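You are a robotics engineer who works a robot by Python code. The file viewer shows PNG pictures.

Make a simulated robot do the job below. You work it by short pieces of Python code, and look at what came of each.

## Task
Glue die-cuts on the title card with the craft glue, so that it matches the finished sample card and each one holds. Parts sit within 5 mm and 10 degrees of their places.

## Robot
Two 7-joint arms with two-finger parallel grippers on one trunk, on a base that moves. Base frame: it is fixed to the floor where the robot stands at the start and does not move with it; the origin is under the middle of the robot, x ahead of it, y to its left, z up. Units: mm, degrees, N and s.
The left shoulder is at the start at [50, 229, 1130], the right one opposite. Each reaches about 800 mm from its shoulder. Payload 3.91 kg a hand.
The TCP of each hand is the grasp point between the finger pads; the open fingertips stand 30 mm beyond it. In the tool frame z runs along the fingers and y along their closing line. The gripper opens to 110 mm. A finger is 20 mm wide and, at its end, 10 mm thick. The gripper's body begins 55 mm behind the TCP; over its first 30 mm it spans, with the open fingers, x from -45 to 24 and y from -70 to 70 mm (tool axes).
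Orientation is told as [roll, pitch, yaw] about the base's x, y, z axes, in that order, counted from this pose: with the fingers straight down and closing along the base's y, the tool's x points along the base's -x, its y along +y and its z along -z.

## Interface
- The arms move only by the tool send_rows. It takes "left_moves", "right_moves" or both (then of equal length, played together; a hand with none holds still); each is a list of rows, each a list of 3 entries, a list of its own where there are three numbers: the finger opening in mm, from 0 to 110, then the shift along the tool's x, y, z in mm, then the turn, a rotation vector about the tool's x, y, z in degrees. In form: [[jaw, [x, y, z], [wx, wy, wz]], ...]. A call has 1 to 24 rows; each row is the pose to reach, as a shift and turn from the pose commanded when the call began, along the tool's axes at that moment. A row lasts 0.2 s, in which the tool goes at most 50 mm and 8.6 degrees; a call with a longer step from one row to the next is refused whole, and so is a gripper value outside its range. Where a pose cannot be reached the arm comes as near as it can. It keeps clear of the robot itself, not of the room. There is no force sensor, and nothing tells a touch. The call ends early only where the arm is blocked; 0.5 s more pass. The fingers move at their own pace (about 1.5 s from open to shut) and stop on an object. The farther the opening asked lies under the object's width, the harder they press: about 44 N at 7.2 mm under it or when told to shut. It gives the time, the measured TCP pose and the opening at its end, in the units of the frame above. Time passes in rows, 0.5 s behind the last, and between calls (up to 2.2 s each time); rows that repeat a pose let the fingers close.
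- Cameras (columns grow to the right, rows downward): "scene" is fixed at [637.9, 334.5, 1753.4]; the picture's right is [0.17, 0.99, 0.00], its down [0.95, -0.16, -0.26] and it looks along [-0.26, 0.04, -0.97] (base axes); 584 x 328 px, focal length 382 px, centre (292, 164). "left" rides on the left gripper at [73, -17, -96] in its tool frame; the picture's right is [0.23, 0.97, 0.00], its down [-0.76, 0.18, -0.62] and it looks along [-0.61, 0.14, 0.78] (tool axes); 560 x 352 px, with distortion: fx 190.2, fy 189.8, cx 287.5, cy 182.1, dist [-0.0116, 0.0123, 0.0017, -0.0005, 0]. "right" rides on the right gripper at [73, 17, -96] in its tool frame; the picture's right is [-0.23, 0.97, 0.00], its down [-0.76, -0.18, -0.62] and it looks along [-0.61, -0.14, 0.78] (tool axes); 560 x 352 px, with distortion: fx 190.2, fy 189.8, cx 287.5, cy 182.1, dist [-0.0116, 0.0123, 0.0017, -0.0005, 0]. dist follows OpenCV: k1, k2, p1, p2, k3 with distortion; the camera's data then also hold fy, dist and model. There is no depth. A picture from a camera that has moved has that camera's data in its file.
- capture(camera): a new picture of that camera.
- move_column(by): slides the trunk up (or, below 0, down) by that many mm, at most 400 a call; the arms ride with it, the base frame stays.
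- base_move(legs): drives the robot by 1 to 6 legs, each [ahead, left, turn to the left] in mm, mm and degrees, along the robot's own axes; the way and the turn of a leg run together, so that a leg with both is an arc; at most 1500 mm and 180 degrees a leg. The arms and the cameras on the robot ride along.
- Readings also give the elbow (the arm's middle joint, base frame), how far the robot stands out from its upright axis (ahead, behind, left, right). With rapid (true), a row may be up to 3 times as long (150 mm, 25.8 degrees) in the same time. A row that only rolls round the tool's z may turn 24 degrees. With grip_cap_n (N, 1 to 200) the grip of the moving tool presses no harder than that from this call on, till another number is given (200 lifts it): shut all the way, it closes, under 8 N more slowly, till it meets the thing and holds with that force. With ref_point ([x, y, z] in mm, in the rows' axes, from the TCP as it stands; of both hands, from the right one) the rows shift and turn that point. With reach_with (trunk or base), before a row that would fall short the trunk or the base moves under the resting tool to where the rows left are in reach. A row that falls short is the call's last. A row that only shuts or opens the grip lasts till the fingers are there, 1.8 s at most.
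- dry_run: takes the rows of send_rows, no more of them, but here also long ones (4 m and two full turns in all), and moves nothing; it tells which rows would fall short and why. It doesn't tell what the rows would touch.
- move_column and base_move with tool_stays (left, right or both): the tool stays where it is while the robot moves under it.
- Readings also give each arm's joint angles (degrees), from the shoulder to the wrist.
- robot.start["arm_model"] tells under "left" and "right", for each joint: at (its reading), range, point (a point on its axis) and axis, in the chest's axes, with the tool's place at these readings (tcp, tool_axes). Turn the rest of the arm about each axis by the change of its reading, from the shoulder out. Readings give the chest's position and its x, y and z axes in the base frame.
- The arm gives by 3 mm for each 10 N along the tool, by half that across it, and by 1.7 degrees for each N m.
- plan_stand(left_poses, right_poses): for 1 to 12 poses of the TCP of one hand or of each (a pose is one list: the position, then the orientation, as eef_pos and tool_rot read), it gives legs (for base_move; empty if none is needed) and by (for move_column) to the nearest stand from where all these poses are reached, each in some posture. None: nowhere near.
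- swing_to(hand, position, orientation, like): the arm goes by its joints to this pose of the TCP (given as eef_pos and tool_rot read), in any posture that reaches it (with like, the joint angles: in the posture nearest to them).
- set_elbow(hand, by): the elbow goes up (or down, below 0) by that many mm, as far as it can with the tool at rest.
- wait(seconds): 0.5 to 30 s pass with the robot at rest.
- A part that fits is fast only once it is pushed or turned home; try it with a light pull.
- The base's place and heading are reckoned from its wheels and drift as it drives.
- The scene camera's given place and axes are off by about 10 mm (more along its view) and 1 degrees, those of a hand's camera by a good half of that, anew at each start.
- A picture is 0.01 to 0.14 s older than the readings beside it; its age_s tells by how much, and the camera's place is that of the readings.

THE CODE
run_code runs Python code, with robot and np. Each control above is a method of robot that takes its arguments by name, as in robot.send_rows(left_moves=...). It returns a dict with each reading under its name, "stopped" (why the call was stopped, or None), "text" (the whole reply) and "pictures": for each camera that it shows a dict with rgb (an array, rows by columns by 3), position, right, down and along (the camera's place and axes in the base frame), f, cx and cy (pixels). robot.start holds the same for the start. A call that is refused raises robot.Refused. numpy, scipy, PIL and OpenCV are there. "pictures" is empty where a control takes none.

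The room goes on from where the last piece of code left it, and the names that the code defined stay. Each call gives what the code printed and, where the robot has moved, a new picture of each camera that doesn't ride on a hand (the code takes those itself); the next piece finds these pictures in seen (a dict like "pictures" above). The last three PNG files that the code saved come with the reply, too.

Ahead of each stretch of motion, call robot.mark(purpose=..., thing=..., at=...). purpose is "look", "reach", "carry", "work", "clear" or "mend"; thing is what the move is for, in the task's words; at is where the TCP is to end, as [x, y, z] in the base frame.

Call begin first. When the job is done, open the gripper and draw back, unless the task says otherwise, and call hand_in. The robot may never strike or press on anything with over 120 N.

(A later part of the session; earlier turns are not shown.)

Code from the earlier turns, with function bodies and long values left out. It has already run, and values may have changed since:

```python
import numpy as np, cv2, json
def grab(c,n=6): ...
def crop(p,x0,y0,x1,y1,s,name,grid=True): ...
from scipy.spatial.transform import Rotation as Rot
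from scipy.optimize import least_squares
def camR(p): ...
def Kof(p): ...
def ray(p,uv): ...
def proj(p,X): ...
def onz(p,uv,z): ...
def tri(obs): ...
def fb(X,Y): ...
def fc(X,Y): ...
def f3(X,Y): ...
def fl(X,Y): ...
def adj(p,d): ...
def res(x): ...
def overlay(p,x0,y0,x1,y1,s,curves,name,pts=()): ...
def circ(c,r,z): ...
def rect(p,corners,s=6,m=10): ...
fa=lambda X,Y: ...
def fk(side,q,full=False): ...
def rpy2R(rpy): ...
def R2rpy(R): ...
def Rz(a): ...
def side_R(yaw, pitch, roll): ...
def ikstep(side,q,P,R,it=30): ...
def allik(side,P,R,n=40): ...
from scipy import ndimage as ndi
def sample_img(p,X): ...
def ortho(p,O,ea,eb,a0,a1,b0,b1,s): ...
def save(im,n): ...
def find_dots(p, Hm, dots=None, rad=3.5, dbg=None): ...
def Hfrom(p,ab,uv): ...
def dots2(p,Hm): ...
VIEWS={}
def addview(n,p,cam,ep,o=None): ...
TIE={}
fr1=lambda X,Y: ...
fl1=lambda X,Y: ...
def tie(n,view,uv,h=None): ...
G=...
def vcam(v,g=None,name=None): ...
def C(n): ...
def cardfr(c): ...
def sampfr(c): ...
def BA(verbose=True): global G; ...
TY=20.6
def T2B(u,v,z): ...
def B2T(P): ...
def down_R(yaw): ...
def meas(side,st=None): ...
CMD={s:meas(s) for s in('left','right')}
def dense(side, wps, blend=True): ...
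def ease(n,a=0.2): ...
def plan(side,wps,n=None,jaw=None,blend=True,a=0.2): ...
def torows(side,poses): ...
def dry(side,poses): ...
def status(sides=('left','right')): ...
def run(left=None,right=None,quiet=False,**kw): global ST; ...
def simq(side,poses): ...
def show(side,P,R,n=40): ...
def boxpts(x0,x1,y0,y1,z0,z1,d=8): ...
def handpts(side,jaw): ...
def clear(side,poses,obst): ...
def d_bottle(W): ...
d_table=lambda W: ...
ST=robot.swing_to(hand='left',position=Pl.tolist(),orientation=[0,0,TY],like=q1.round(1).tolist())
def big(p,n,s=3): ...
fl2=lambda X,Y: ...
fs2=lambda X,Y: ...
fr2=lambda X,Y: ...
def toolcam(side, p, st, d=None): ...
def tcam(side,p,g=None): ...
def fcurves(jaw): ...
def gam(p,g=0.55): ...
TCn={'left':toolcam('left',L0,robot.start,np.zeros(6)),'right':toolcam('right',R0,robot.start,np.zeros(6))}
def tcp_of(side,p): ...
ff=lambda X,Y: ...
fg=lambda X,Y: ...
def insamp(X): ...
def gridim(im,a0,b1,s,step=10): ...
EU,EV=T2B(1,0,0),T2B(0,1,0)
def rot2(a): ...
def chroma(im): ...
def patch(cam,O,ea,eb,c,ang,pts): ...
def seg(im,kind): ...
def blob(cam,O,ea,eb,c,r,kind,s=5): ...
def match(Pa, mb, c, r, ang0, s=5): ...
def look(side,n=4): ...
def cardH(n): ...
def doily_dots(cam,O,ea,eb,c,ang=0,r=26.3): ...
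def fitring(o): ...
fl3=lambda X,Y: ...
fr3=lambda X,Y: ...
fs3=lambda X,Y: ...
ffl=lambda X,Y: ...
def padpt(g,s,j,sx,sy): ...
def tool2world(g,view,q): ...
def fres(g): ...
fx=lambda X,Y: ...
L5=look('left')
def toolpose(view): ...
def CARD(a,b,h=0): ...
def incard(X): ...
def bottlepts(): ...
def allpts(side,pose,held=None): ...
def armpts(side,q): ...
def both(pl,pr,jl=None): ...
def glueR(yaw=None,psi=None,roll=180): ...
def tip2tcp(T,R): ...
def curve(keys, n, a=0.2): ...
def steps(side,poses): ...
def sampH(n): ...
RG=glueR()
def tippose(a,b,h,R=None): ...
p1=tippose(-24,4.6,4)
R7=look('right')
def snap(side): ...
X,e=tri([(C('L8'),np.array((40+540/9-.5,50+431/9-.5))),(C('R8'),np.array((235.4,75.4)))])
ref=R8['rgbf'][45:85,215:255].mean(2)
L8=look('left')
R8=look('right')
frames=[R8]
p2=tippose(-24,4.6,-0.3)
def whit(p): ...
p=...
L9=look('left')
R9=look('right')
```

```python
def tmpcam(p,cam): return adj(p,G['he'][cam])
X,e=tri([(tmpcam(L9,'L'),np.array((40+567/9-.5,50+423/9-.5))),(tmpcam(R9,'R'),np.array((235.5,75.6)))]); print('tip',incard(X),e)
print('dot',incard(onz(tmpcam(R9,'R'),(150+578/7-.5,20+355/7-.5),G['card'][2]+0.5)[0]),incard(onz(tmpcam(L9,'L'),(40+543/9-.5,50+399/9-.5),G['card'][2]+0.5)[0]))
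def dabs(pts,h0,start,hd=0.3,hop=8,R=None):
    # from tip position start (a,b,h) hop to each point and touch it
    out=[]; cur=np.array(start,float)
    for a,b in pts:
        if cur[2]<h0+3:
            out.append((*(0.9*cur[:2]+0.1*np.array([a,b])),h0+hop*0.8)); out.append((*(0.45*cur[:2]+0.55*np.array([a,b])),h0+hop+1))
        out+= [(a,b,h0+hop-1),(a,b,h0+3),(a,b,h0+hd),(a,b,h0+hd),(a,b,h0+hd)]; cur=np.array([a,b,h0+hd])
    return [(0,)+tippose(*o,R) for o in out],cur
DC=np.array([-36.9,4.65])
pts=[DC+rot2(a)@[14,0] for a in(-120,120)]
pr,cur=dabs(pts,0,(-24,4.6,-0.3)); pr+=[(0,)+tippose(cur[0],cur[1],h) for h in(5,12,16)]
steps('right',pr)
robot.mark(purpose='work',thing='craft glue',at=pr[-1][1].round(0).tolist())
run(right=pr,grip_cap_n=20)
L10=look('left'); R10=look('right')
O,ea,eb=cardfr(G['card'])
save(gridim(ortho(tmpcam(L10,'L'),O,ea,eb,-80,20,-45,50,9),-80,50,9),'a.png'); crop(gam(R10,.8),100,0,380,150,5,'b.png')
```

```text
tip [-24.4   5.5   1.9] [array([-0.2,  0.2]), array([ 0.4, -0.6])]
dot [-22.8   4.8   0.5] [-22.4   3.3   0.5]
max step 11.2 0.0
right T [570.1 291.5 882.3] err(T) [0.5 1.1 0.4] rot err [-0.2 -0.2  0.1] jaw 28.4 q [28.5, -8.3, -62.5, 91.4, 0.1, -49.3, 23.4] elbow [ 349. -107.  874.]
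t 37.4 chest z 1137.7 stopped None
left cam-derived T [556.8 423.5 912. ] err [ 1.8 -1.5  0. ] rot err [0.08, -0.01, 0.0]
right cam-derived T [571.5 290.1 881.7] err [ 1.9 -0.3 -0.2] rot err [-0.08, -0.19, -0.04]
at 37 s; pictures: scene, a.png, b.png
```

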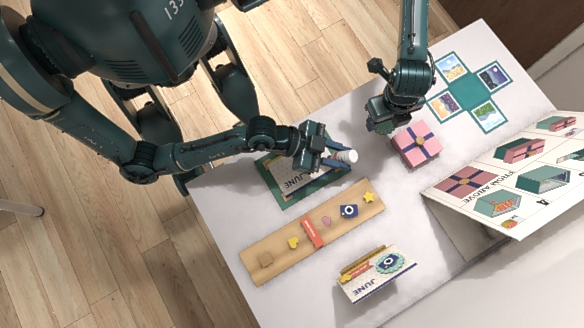

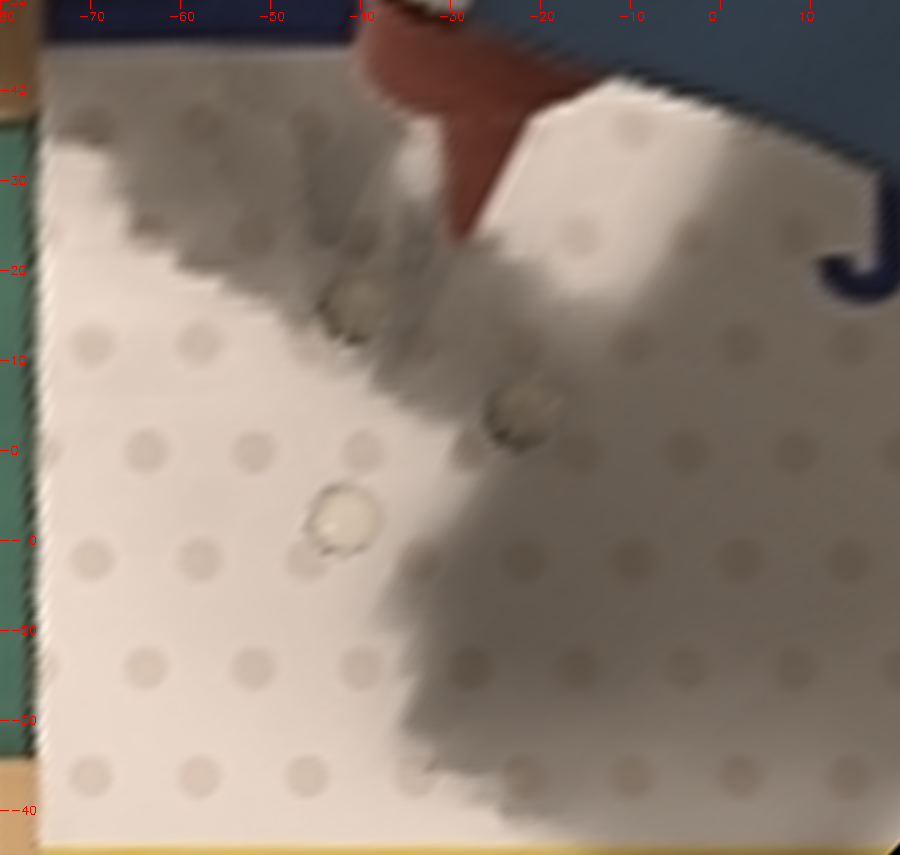

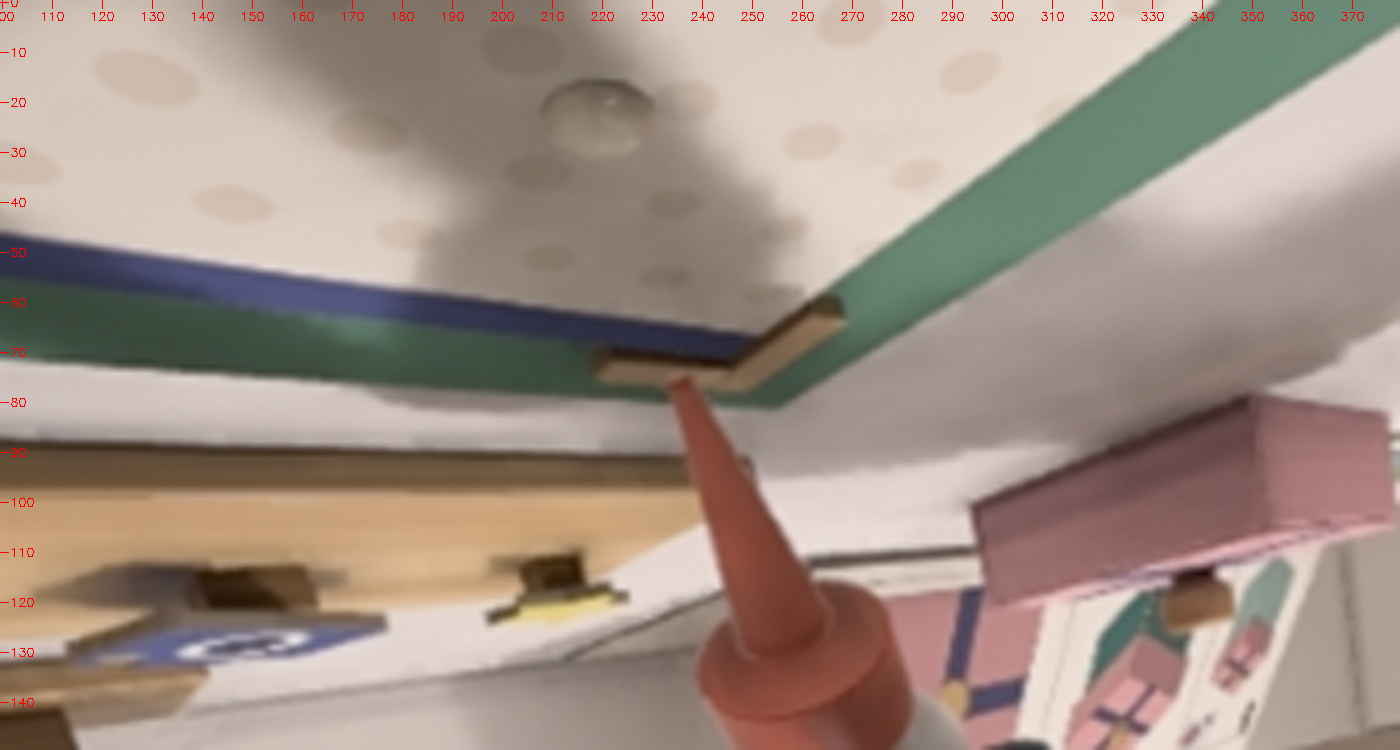

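```python
def doily_inhand(p,z0=25.6):
    t=tcam('left',p); O=np.array([0,0,z0]); ea=np.array([0,-1.,0]); eb=np.array([-1.,0,0])
    o=doily_dots(t,O,ea,eb,(-0.5,0),11.25); ks=list(o); U=np.array([rot2(22.5*k)@[0,26.25] for k in ks]); uv=np.array([o[k][1] for k in ks])
    def f(x):
        R=Rot.from_rotvec(np.radians([x[3],x[4],0])).as_matrix(); q=U@rot2(x[5]).T
        return (proj(t,x[:3]+(q[:,:1]*ea+q[:,1:]*eb)@R.T)-uv).ravel()
    s=least_squares(f,[0,0,z0,0,0,11]); print('doily in tool',np.round(s.x,2).tolist(),len(ks),round(s.fun.std(),2)); return s.x
doily_inhand(L5); xd=doily_inhand(L10)
CY=G['card'][3]-TY
def place_pose(c_tool,target,yaw):
    R=down_R(yaw); return target-R@c_tool,R
Pp,Rp=place_pose(xd[:3],CARD(*DC,3+12),CY-xd[5]); print(B2T(Pp),CY-xd[5])
RWAIT=(tip2tcp(T2B(500,-10,855),RG),RG)
tipnow=CMD['right'][0]
pr=plan('right',[(tipnow+T2B(-12,-45,22),RG),RWAIT],n=11,jaw=0)
pl_=[(0,)+CMD['left']]*3+plan('left',[(Pp+T2B(4,45,42),Rp),(Pp,Rp)],n=11,jaw=0)
both(pl_,pr,64); dry('right',pr)
robot.mark(purpose='carry',thing='doily die-cut',at=Pp.round(0).tolist())
run(left=pl_,right=pr,grip_cap_n=6)
L11=look('left'); R11=look('right'); big(L11,'a.png'); big(R11,'b.png')
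```

```text
doily in tool [0.78, 0.79, 25.77, 0.47, -0.19, 11.14] 16 0.08
doily in tool [0.77, 0.8, 25.73, 0.27, -0.15, 11.14] 15 0.06
[536.2 255.4 847.6] -11.359672537886581
hand-hand [ 63.  76.  96. 110. 117. 123. 131. 140. 151. 162. 160. 145. 132. 126.] 
forearm-right [168. 175. 189. 199. 203. 206. 210. 216. 223. 229. 225. 205. 188. 179.] 
right low [24. 36. 40. 42. 44. 45. 46. 47. 47. 47. 47. 47. 47. 47.]
{'left': array([  82.4,   50.9, -100.6,  116.5,   78.2,  -77.5,   56.2]), 'right': array([ 17.1,  43.7, -47.2, 135.8,  25. , -44.6,  20.2])}
every row is in reach
left T [533.9 254.6 845.5] err(T) [-2.2 -0.8 -2.1] rot err [ 0.1 -0.1 -0. ] jaw 62.7 q [82.1, 50.9, -100.5, 116.6, 77.8, -77.6, 56.4] elbow [ 408.  514. 1105.]
right T [525.5  19.7 910.8] err(T) [ 1.6  2.5 -1.9] rot err [-0.2 -0.2  0. ] jaw 28.9 q [17.6, 43.6, -47.8, 135.4, 24.5, -44.5, 20.5] elbow [ 278. -370.  919.]
t 40.7 chest z 1137.5 stopped None
left cam-derived T [535.6 254.1 845.5] err [-0.5 -1.2 -2.1] rot err [0.03, 0.1, -0.12]
right cam-derived T [526.1  17.5 911.9] err [ 2.2  0.3 -0.9] rot err [-0.01, -0.22, -0.1]
at 41 s; pictures: scene, a.png, b.png
```

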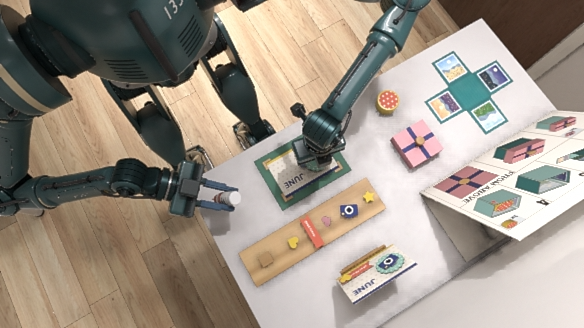

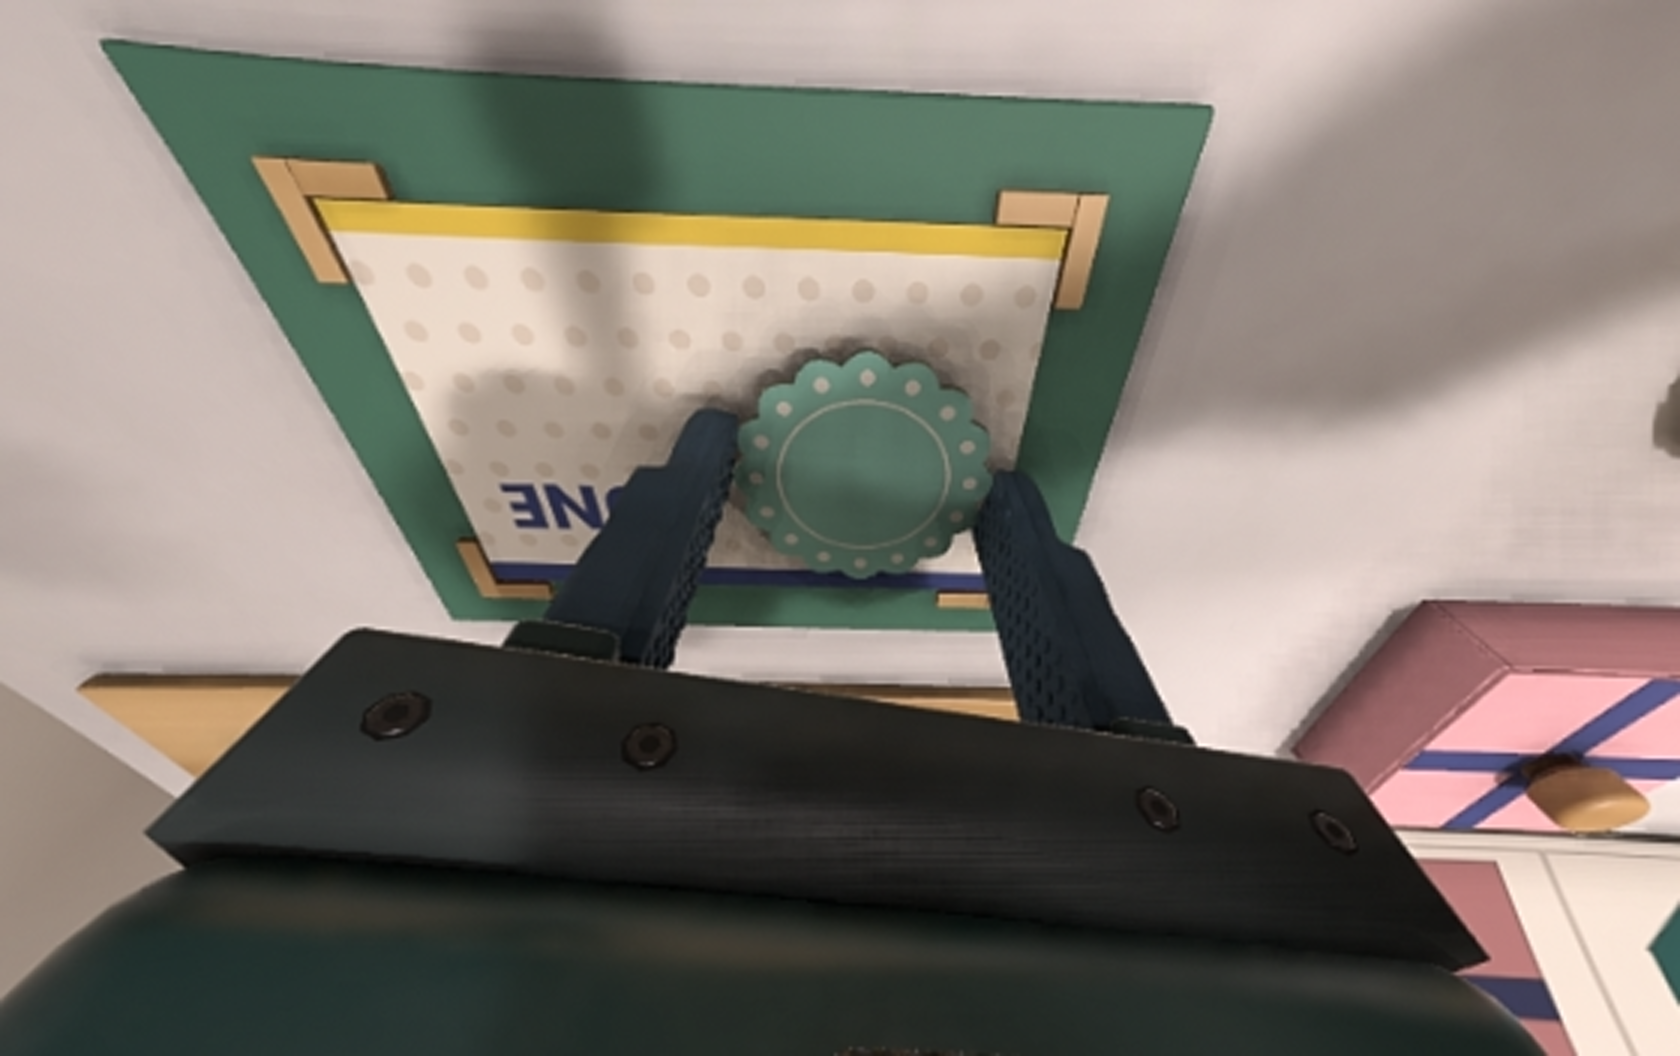

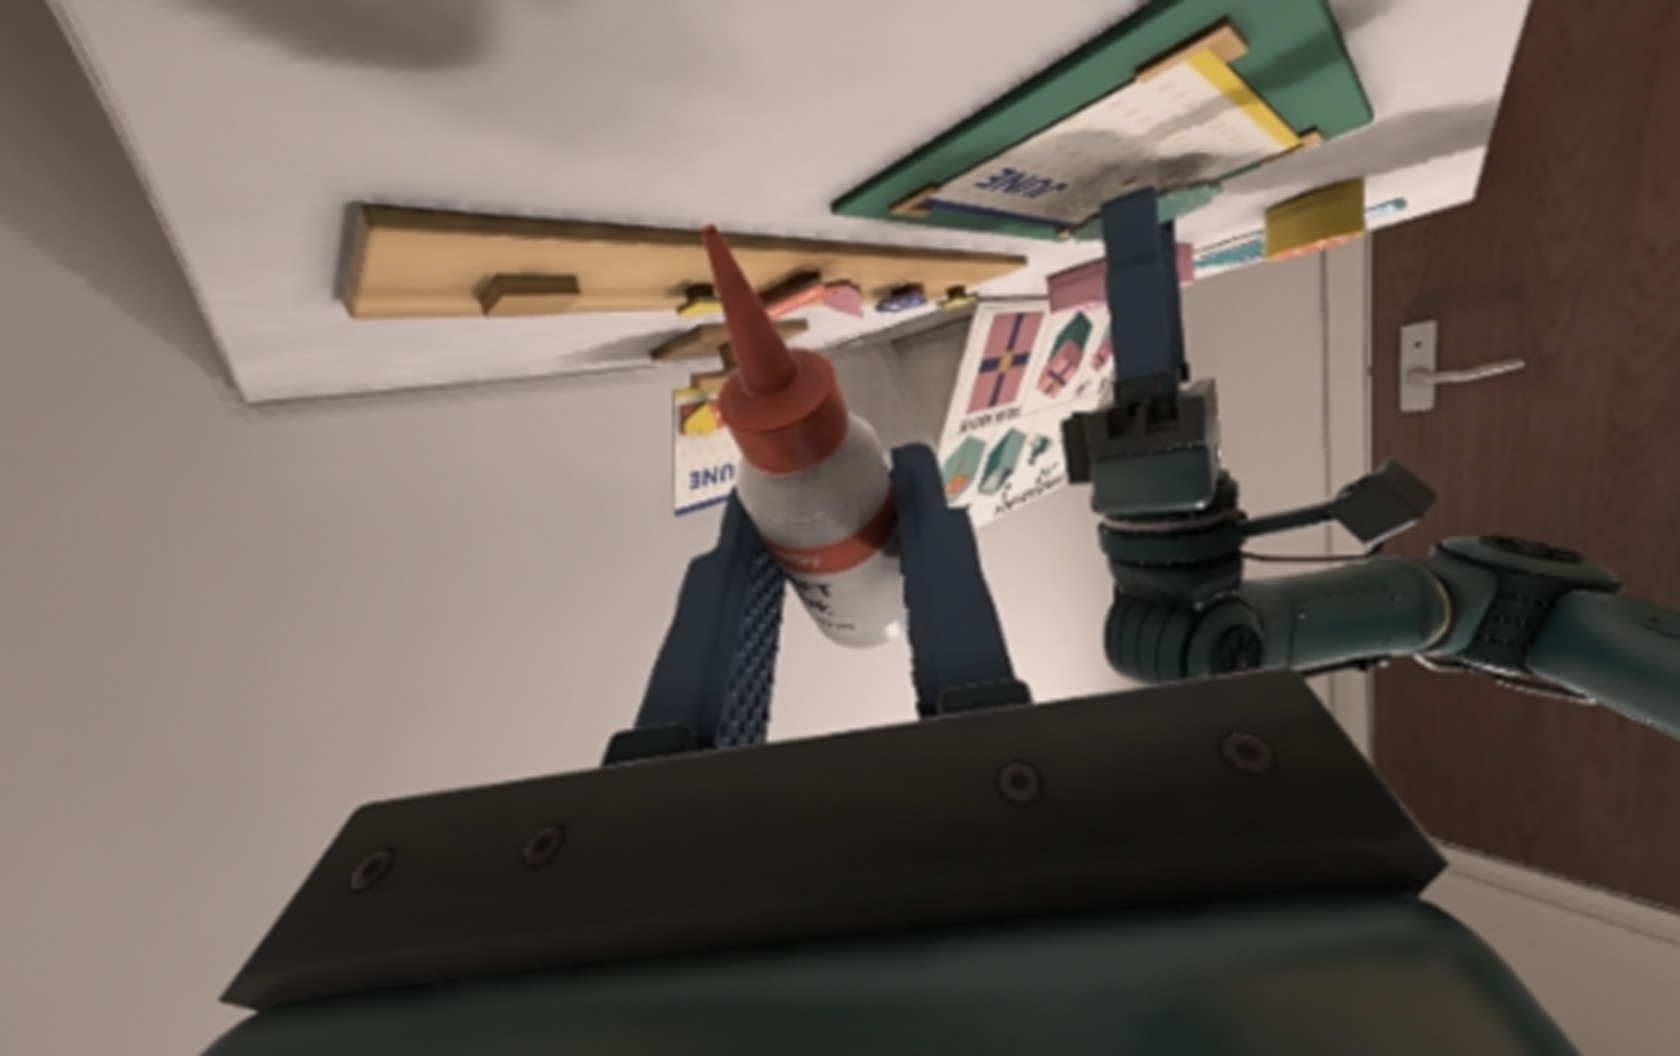

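```python
def refine(p,cam,dots=None):
    # camera pose corrected by the card's dots
    c0=tmpcam(p,cam); O,ea,eb=cardfr(G['card']); k=G['card'][4]
    Hm=lambda q:proj(c0,O+q[:,:1]*k*ea+q[:,1:]*k*eb)
    o=find_dots(p,Hm,dots=dots,rad=2.5); ab=np.array([a for a,b in o]); uv=np.array([b for a,b in o]); W=O+ab[:,:1]*k*ea+ab[:,1:]*k*eb
    s=least_squares(lambda d:np.r_[(proj(adj(c0,d),W)-uv).ravel()/0.2,d/[.7,.7,.7,.12,.12,.12]],np.zeros(6),loss='soft_l1')
    print('refine',len(o),np.round(s.x,2).tolist(),'rms',round(s.fun[:-6].std()*.2,2)); return adj(c0,s.x)
def toolof(c,side='left'):
    t=adj(TCn[side],G['he'][side[0].upper()]); R=camR(c).T@camR(t); return c['position']-R@t['position'],R
def yawof(R): return R2rpy(R)[2]-TY
c=refine(L11,'L'); P,R=toolof(c); xd=doily_inhand(L11)
print('doily top in card',incard(P+R@xd[:3]),'angle',yawof(R)+xd[5]-CY,'tips',incard(P+R@padpt(G,'left',0,0,0)),'tilt',R2rpy(R)[:2], 'tcp-cmd',B2T(P-CMD['left'][0]))
```

```text
refine 25 [-0.05, 0.12, 0.29, 0.03, -0.02, 0.13] rms 0.25
doily in tool [0.83, 0.76, 25.72, 0.29, -0.37, 11.16] 16 0.07
doily top in card [-35.6   4.4  12.8] angle 0.012714716532912007 tips [-35.6   4.7  10.3] tilt [-0.  0.] tcp-cmd [-0.2 -1.2 -2.2]
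at 41 s; pictures: none, as the robot has not moved
```

```python
O,ea,eb=cardfr(G['card'])
Pq=CMD['left'][0]-1.3*ea+0.25*eb+[0,0,-9.8]
robot.mark(purpose='carry',thing='doily die-cut',at=Pq.round(0).tolist())
Pm=CMD['left'][0]-1.3*ea+0.25*eb
run(left=[(0,Pm+[0,0,-z],Rp) for z in(2.5,6,8.5,9.8,9.8)])
L12=look('left'); R12=look('right')
c=refine(L12,'L'); P,R=toolof(c); xd=doily_inhand(L12)
print('doily top in card',incard(P+R@xd[:3]),'angle',yawof(R)+xd[5]-CY,'tips',incard(P+R@padpt(G,'left',0,0,0)),'tcp-cmd',B2T(P-CMD['left'][0]))
crop(gam(R12,.7),335,30,430,95,12,'b.png'); crop(gam(L12,.8),200,90,370,210,7,'a.png')
```

```text
left T [535.8 257.1 837.7] err(T) [-0.6  0.4 -0.1] rot err [ 0.  -0.1 -0. ] jaw 62.7 q [81.0, 50.9, -100.8, 115.8, 76.8, -76.6, 55.9] elbow [ 407.  520. 1100.]
t 41.9 chest z 1137.5 stopped None
left cam-derived T [536.4 256.6 836.6] err [-0.  -0.  -1.2] rot err [0.01, 0.01, -0.08]
right cam-derived T [526.2  17.5 912.1] err [ 2.3  0.3 -0.7] rot err [-0.01, -0.22, -0.1]
refine 25 [-0.78, 0.61, 0.67, 0.01, -0.0, 0.06] rms 0.24
doily in tool [0.83, 0.76, 25.72, 0.27, -0.33, 11.16] 16 0.06
doily top in card [-37.4   5.8   3.8] angle -0.008477000569962811 tips [-37.3   6.1   1.4] tcp-cmd [ 0.9 -0.8 -1.4]
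at 42 s; pictures: scene, b.png, a.png
```

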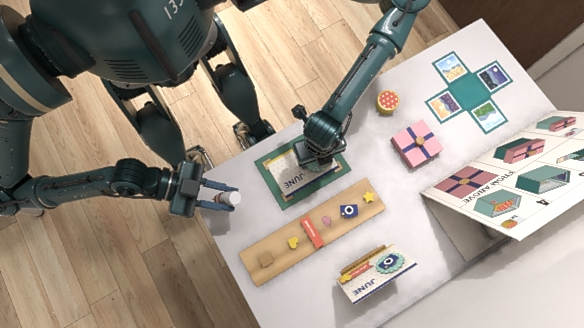

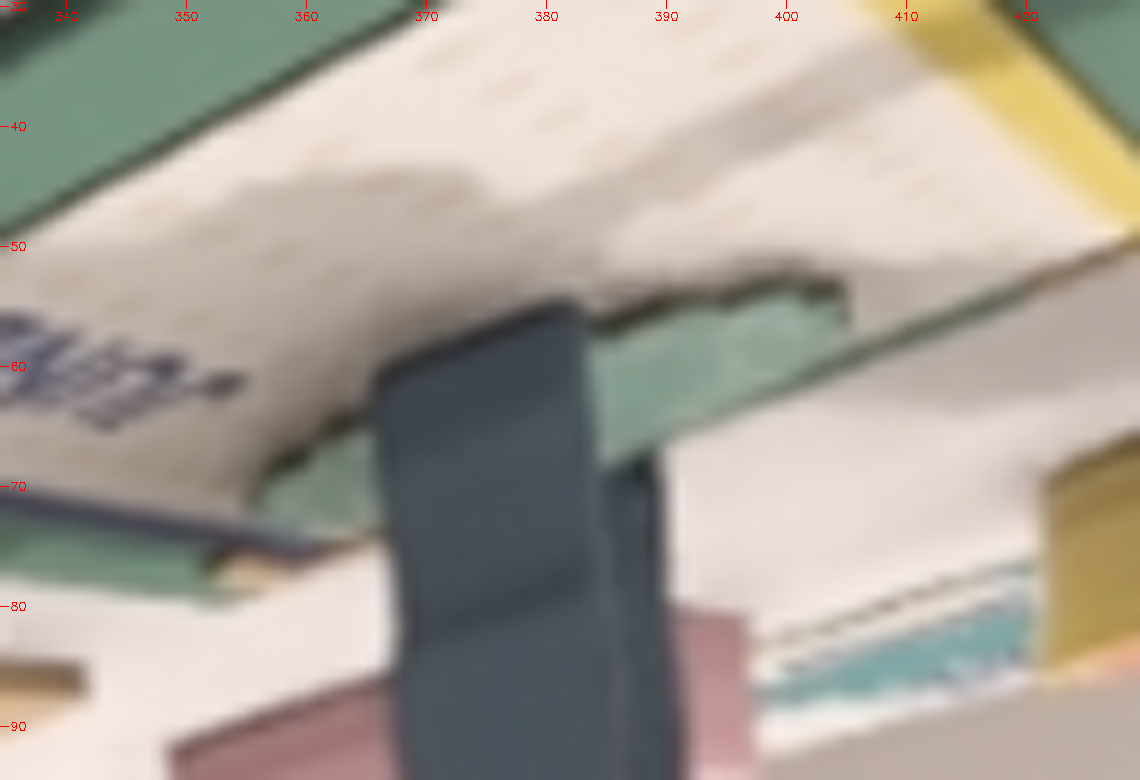

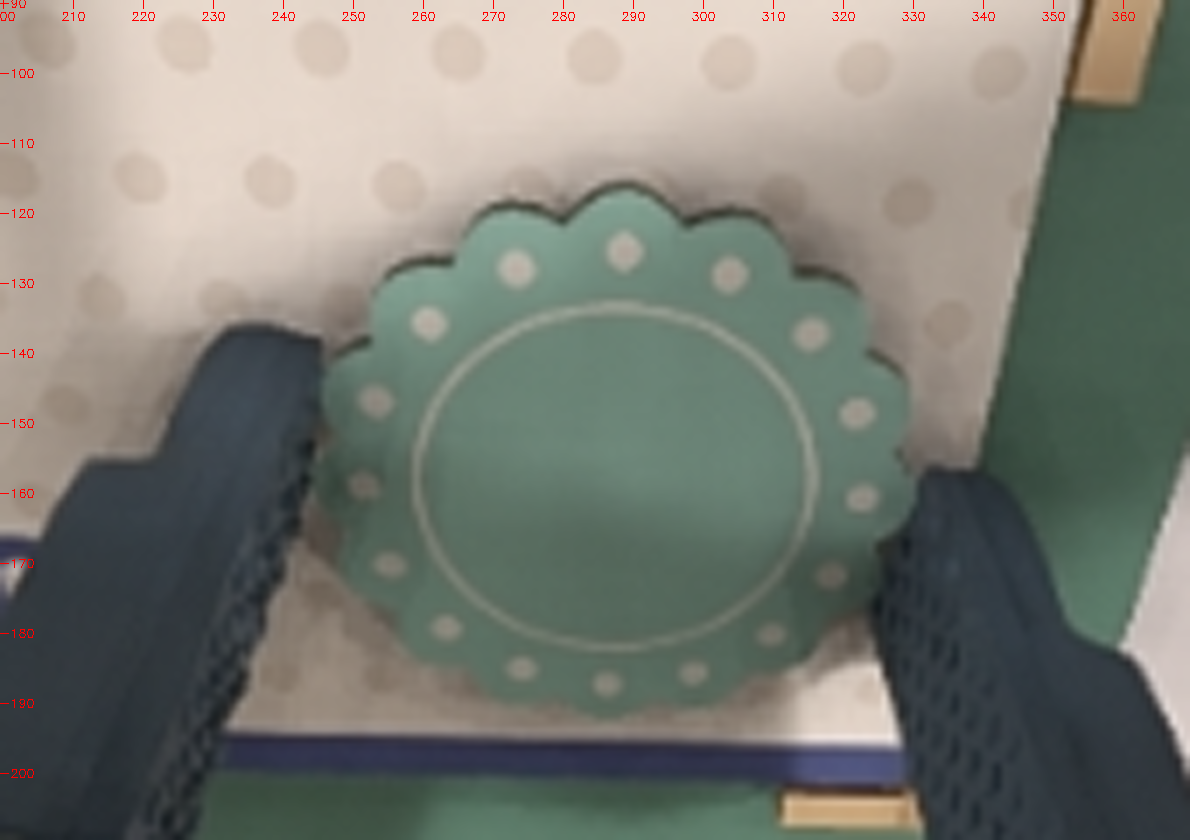

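```python
P0=CMD['left'][0].copy(); z=lambda d:P0+[0,0,d]
robot.mark(purpose='work',thing='doily die-cut',at=z(-0.3).round(0).tolist())
rows=[(0,z(-0.7),Rp),(74,z(-0.7),Rp),(74,z(-0.5),Rp),(74,z(4),Rp),(74,z(9),Rp),(74,z(10),Rp),(16,z(10),Rp),(16,z(7),Rp),(16,z(4),Rp),(16,z(1.5),Rp),(16,z(-0.3),Rp)]+[(16,z(-0.3),Rp)]*8
run(left=rows,grip_cap_n=20)
L13=look('left'); R13=look('right')
c=refine(L13,'L'); P,R=toolof(c); print('tips',incard(P+R@padpt(G,'left',0,0,0)),'tcp-cmd',B2T(P-CMD['left'][0]))
O,ea,eb=cardfr(G['card'])
print('doily',fitring(doily_dots(c,O+[0,0,3],ea,eb,DC)))
crop(gam(R13,.7),335,30,430,95,12,'b.png'); crop(gam(L13,.8),200,90,370,210,7,'a.png')
```

```text
left T [535.4 257.2 839.2] err(T) [-1.   0.5  1.7] rot err [ 0.  0. -0.] jaw 15.7 q [81.0, 50.9, -100.4, 115.9, 77.0, -77.0, 55.8] elbow [ 407.  520. 1100.]
t 48.8 chest z 1137.5 stopped None
left cam-derived T [536.2 254.  840. ] err [-0.3 -2.7  2.5] rot err [0.03, -0.03, -0.16]
right cam-derived T [526.   17.4 912.1] err [ 2.2  0.2 -0.6] rot err [-0.0, -0.23, -0.1]
refine 17 [1.32, 0.04, 1.84, -0.04, -0.04, 0.0] rms 0.17
tips [-36.9   5.9   3.5] tcp-cmd [ 0.8 -1.2  1.1]
doily (array([-37.3,   5.6,   0.2,  26.4]), np.float64(0.4376473821178663), 12)
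at 49 s; pictures: scene, b.png, a.png
```

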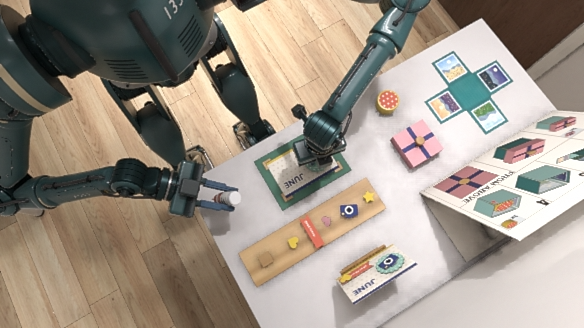

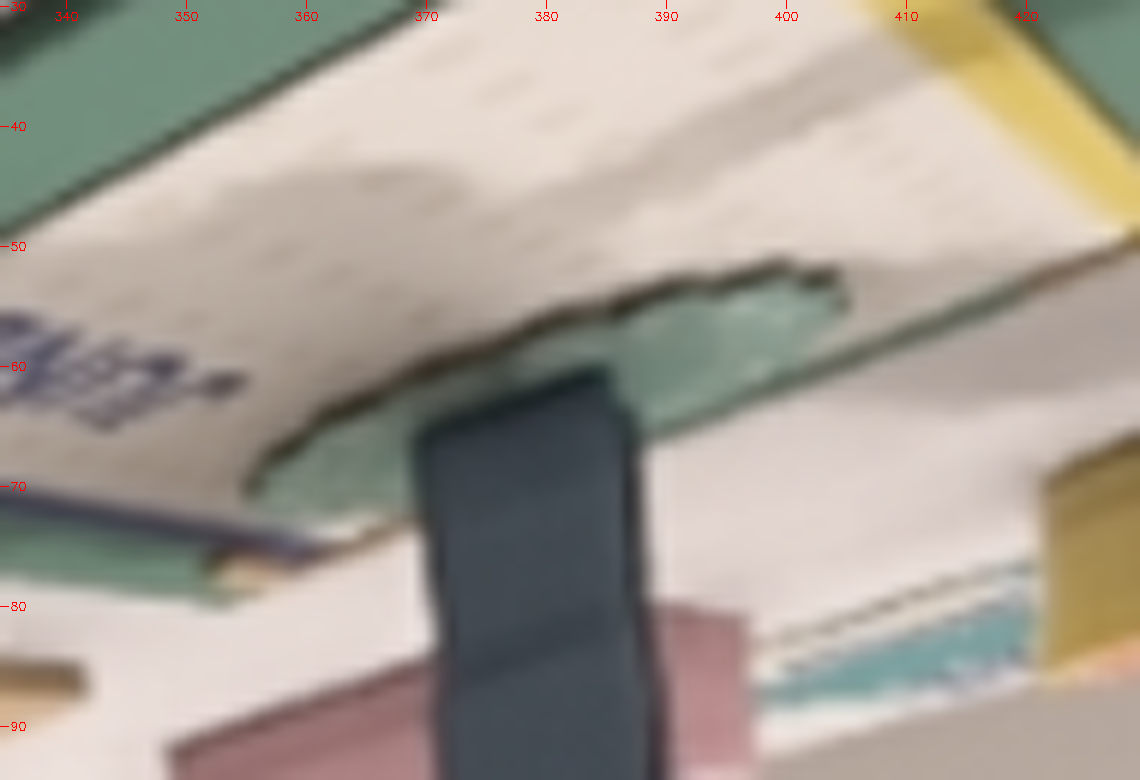

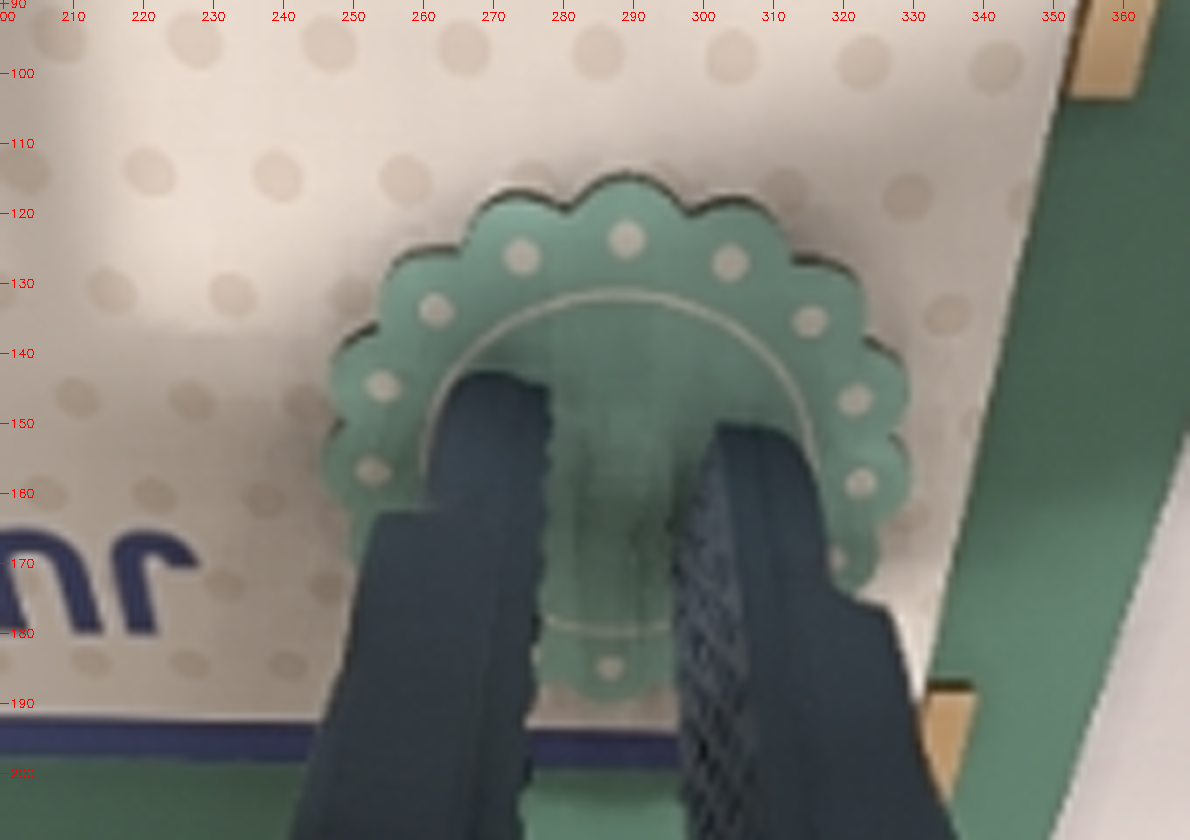

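```python
bc=np.mean([G['X'][n] for n in('ban1','ban2','ban3','ban4')],0); print(B2T(bc))
robot.mark(purpose='work',thing='doily die-cut',at=CMD['left'][0].round(0).tolist())
hold=[(16,)+CMD['left']]*6
Ph=T2B(682.5,153.8,819+28.3+22)
mv=plan('left',[(CMD['left'][0]+[0,0,22],Rp),(T2B(620,195,885),down_R(-4)),(Ph,down_R(0))],n=12,jaw=32)
mv[0]=(16,)+mv[0][1:]; mv[1]=(16,)+mv[1][1:]
both(mv,[(0,)+CMD['right']],32)
run(left=hold,quiet=True)
robot.mark(purpose='reach',thing='banner die-cut',at=Ph.round(0).tolist())
run(left=mv)
L14=look('left'); big(L14,'a.png'); R14=look('right')
crop(gam(R14,.7),335,30,430,95,12,'b.png')
```

```text
[681.4 154.  819. ]
hand-hand [128. 128. 124. 117. 106.  94.  88.  86.  89.  95.  94.  92.] 
forearm-right [180. 186. 186. 182. 177. 172. 170. 169. 168. 166. 165. 165.] 
right low [47. 47. 47. 47. 47. 47. 47. 47. 47. 47. 47. 47.]
{'left': array([ 83.9,  21. , -94.9,  74.3,  86.4, -81.6,  54.1]), 'right': array([ 17.4,  44.2, -47.5, 135.9,  24.9, -44.3,  20.7])}
left T [683.8 153.6 869.8] err(T) [ 1.3 -0.2  0.5] rot err [ 0.2  0.2 -0.1] jaw 32.3 q [82.9, 20.6, -93.7, 73.4, 85.6, -82.5, 53.4] elbow [ 492.  382. 1100.]
t 52.9 chest z 1139.3 stopped None
left cam-derived T [684.6 150.9 869.3] err [ 2.1 -2.9  0. ] rot err [-0.04, 0.38, -0.07]
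right cam-derived T [526.1  17.4 912.1] err [ 2.3  0.2 -0.7] rot err [0.0, -0.22, -0.1]
at 53 s; pictures: scene, a.png, b.png
```

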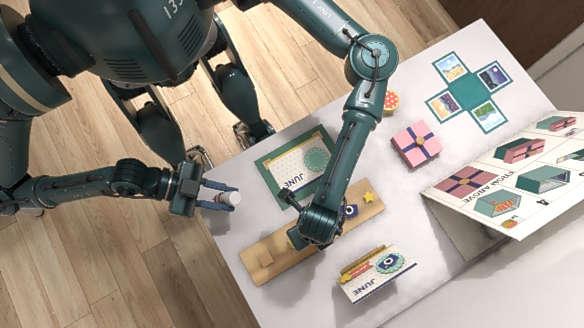

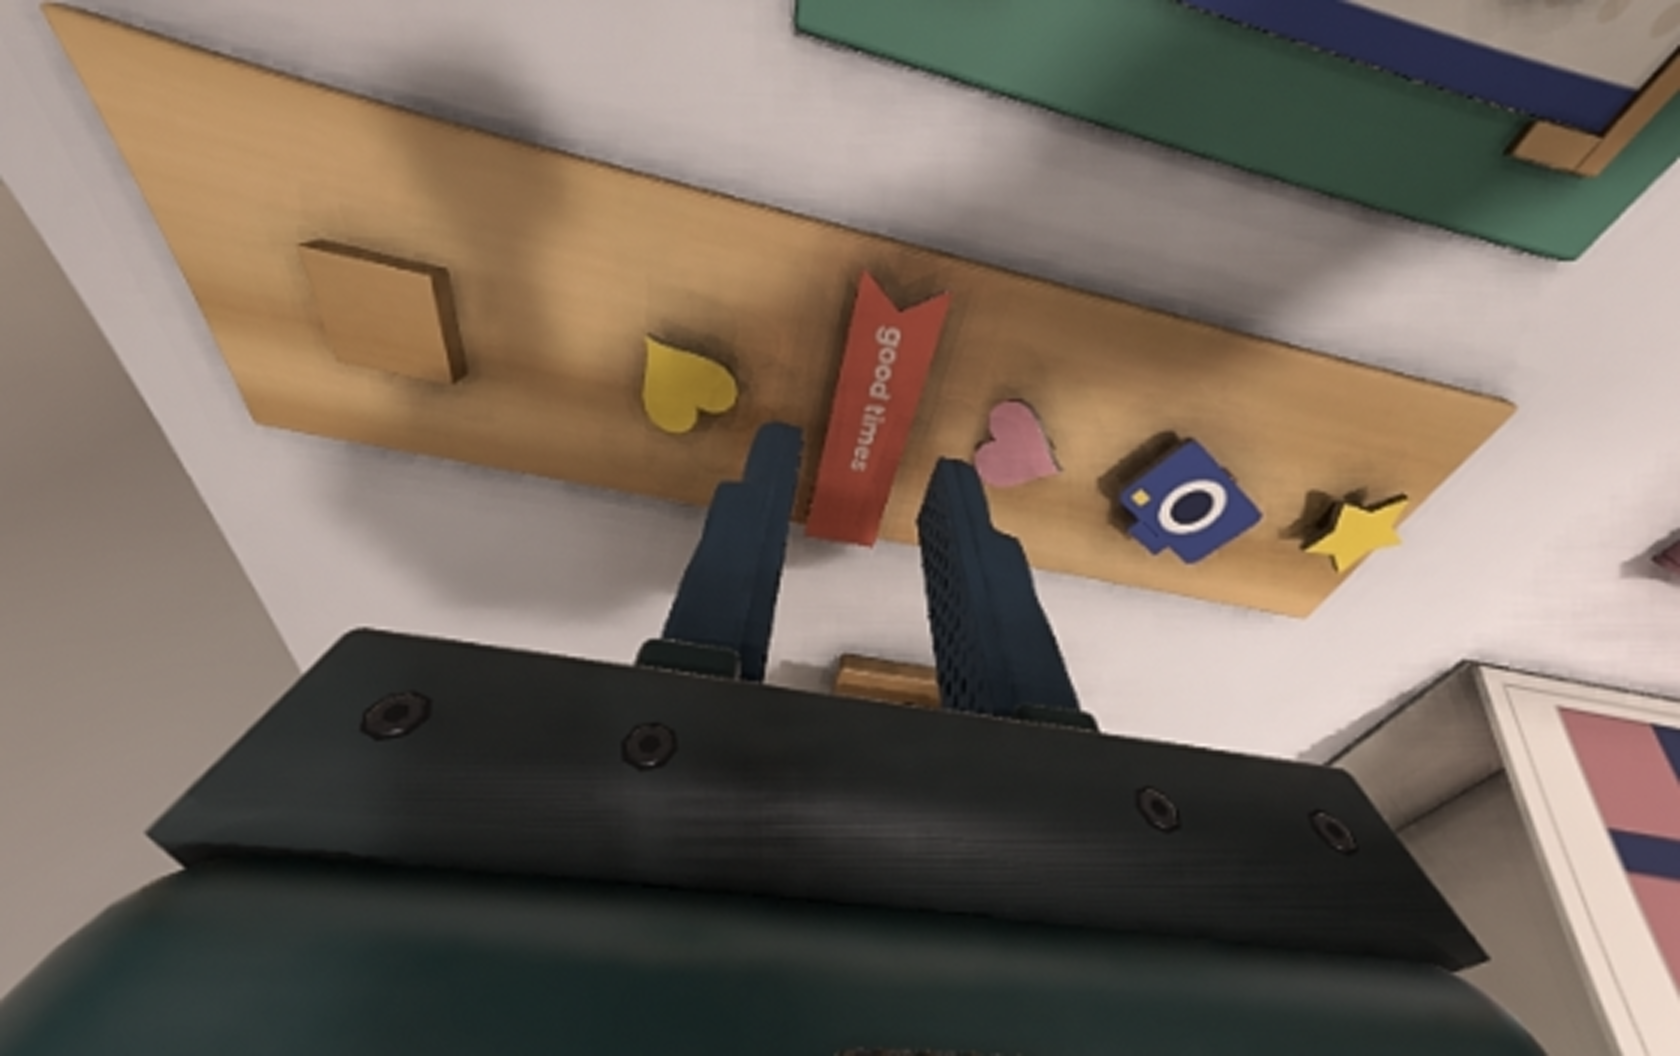

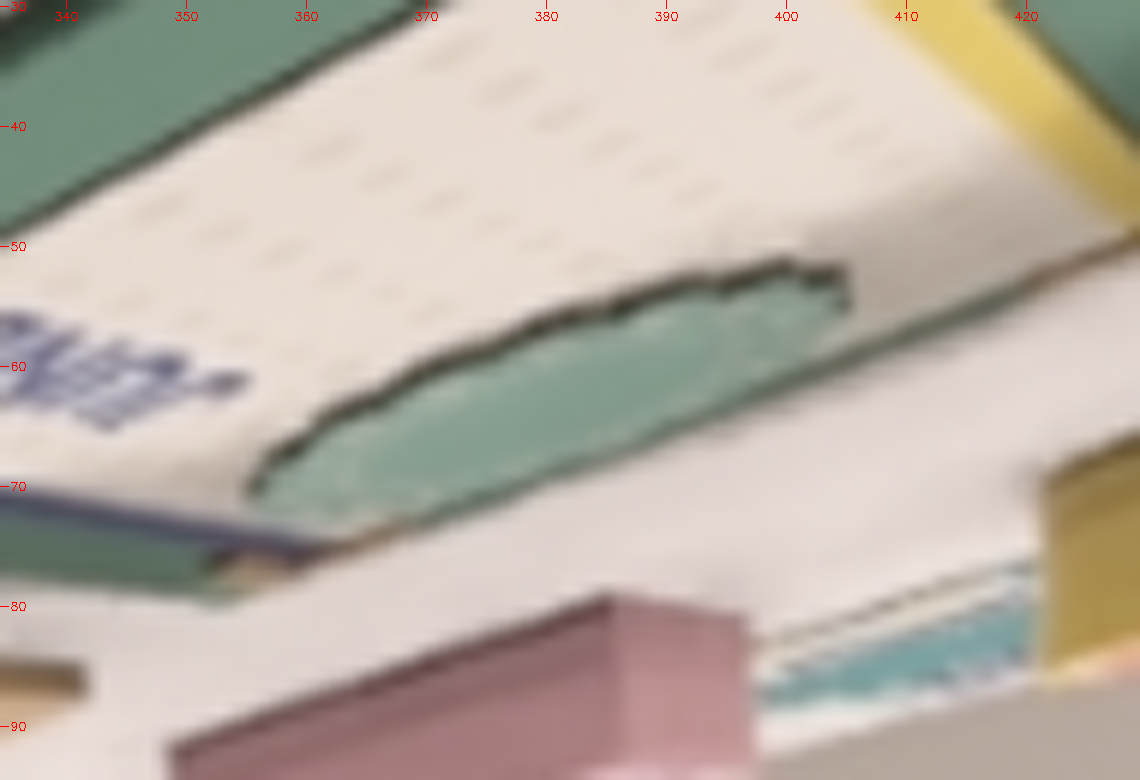

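```python
import inspect
addview('L14',L14,'L',1)
for n,uv in dict(trayNR=(42,4),trayFR=(256,423),trayNL=(1517,408),trayFL=(1309,618),matFR=(794,33),matFL=(1578,261),hpt=(647,335),ban1=(864,270),ban2=(950,292),ban3=(805,537),ban4=(873,546),cam=(1192,510)).items(): tie(n,'L14',f3(*uv))
VSIG=np.array([.6,.6,.6,.09,.09,.09])
def refine_ties(p,cam,obs,sig=0.4):
    c0=tmpcam(p,cam); W=np.array([G['X'][n] for n in obs]); uv=np.array(list(obs.values()))
    s=least_squares(lambda d:np.r_[(proj(adj(c0,d),W)-uv).ravel()/sig,d/[1,1,1,.15,.15,.15]],np.zeros(6),loss='soft_l1')
    print('refine',np.round(s.x,2).tolist(),dict(zip(obs,np.round(s.fun[:-6].reshape(-1,2)*sig,1).tolist()))); return adj(c0,s.x)
c14=refine_ties(L14,'L',{n:t[1]['L14'] for n,t in TIE.items() if 'L14' in t[1]})
P,R=toolof(c14); print('tips',B2T(P+R@padpt(G,'left',0,0,0)),'tcp-cmd',B2T(P-CMD['left'][0]),R2rpy(R))
def edges(cam,O,ea,eb,pts,nrm,w=1.6):
    t=np.linspace(-w,w,17); q=pts[:,None]+t[None,:,None]*nrm[:,None]
    pr=sample_img(cam,O+q[...,:1]*ea+q[...,1:]*eb); ci=pr[:,:2].mean(1); co=pr[:,-2:].mean(1); d=ci-co; con=np.linalg.norm(d,axis=1)
    f=((pr-co[:,None])*d[:,None]).sum(2)/np.maximum(con**2,1)[:,None]; off=np.full(len(pts),np.nan)
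    for i in range(len(pts)):
        k=np.nonzero((f[i,:-1]>=.5)&(f[i,1:]<.5))[0]
        if len(k) and con[i]>15: k=k[0]; off[i]=t[k]+(f[i,k]-.5)/(f[i,k]-f[i,k+1])*(t[1]-t[0])
    return off,ci
def polyedge(poly,step=1.0,skip=1.5):
    P=[];N=[];I=[]
    for i in range(len(poly)):
        a,b=np.array(poly[i],float),np.array(poly[(i+1)%len(poly)],float); L=np.linalg.norm(b-a); d=(b-a)/L
        for s in np.arange(skip,L-skip+1e-6,step): P.append(a+d*s); N.append([d[1],-d[0]]); I.append(i)
    return np.array(P),np.array(N),np.array(I)
def iscol(ci,kind):
    r,g,b=(ci/ci.sum(1,keepdims=True)).T
    return {'ban':r-g>0.17,'cam':(b-r>0.03)&(ci.sum(1)>130),'heart':g-b>0.15}[kind]
def fitpart(cam,O,ea,eb,model,kind,x0,free=(0,1,2),mask=None,show=None):
    # x: a,b,angle,dh,tilt_a,tilt_b
    Pm,Nm=model[:2]; en=np.cross(ea,eb); x=np.r_[x0,np.zeros(6-len(x0))].astype(float); free=list(free)
    def frame(x):
        Rt=Rot.from_rotvec(np.radians(x[4]*ea+x[5]*eb)).as_matrix(); c,s=np.cos(np.radians(x[2])),np.sin(np.radians(x[2]))
        return O+x[0]*ea+x[1]*eb+x[3]*en,Rt@(c*ea+s*eb),Rt@(-s*ea+c*eb)
    for w in(3,2.2,1.6,1.4):
        o,a,b=frame(x); off,ci=edges(cam,o,a,b,Pm,Nm,w); ok=~np.isnan(off)&iscol(ci,kind)
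        if mask is not None: ok&=mask(Pm)
        q=Pm[ok]+off[ok,None]*Nm[ok]; v=o+q[:,:1]*a+q[:,1:]*b-cam['position']
        def f(y):
            xx=x.copy(); xx[free]=y; o,a,b=frame(xx); n=np.cross(a,b); X=cam['position']+v*(((o-cam['position'])@n)/(v@n))[:,None]-o
            return ((np.c_[X@a,X@b]-Pm[ok])*Nm[ok]).sum(1)
        s=least_squares(f,x[free],loss='soft_l1',f_scale=0.15); x[free]=s.x
    print(kind,np.round(x,2).tolist(),'n',ok.sum(),'/',len(ok),'med',round(float(np.median(abs(s.fun))),2))
    if show:
        o,a,b=frame(x); r=np.abs(Pm).max(0)+10; im=np.ascontiguousarray(np.clip(ortho(cam,o,a,b,-r[0],r[0],-r[1],r[1],12),0,255).astype(np.uint8))
        for p_,k in zip(Pm,ok): cv2.circle(im,(int((p_[0]+r[0])*12),int((r[1]-p_[1])*12)),1,(0,255,0) if k else (255,0,255),-1)
        save(im,show)
    return x,np.where(ok,off,np.nan)
def banpoly(L=80,W=22,N=7.5): return [(-L/2,-W/2),(L/2,-W/2),(L/2,W/2),(-L/2,W/2),(-L/2+N,0)]
MB=polyedge(banpoly()); TO=np.array([0,0,819.])
for cam in (C('L2'),C('L3'),C('L4'),c14):
    x_,off=fitpart(cam,TO,-EV,EU,MB,'ban',[-154,681.3,90],show='a.png'); print([round(np.nanmedian(off[MB[2]==i]),2) for i in range(5)])
```

```text
refine [0.99, -0.94, 1.63, 0.09, -0.02, 0.03] {'matFR': [-0.1, -1.9], 'matFL': [-0.6, 0.1], 'trayNL': [0.5, -0.5], 'trayFL': [-0.6, 0.4], 'trayFR': [-1.3, -0.3], 'cam': [0.3, -0.6], 'ban1': [-0.2, -0.1], 'ban2': [1.1, 0.5], 'ban3': [0.4, -0.2], 'ban4': [-0.1, 1.0], 'trayNR': [0.3, 0.1], 'hpt': [-0.1, 0.6]}
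tips [684.  152.8 839.4] tcp-cmd [ 2.2 -1.8 -1.7] [ 0.1  0.3 20.6]
ban [-153.88, 682.05, 89.72, 0.0, 0.0, 0.0] n 196 / 198 med 0.18
[np.float64(-0.12), np.float64(0.27), np.float64(-0.14), np.float64(0.46), np.float64(0.34)]
ban [-153.93, 681.45, 89.64, 0.0, 0.0, 0.0] n 198 / 198 med 0.06
[np.float64(0.0), np.float64(-0.11), np.float64(0.02), np.float64(-0.16), np.float64(0.01)]
ban [-154.04, 681.48, 89.56, 0.0, 0.0, 0.0] n 198 / 198 med 0.04
[np.float64(0.0), np.float64(-0.15), np.float64(0.01), np.float64(-0.1), np.float64(-0.2)]
ban [-153.76, 681.11, 89.69, 0.0, 0.0, 0.0] n 198 / 198 med 0.12
[np.float64(-0.1), np.float64(-0.12), np.float64(-0.08), np.float64(-0.17), np.float64(-0.24)]
at 53 s; pictures: a.png
```

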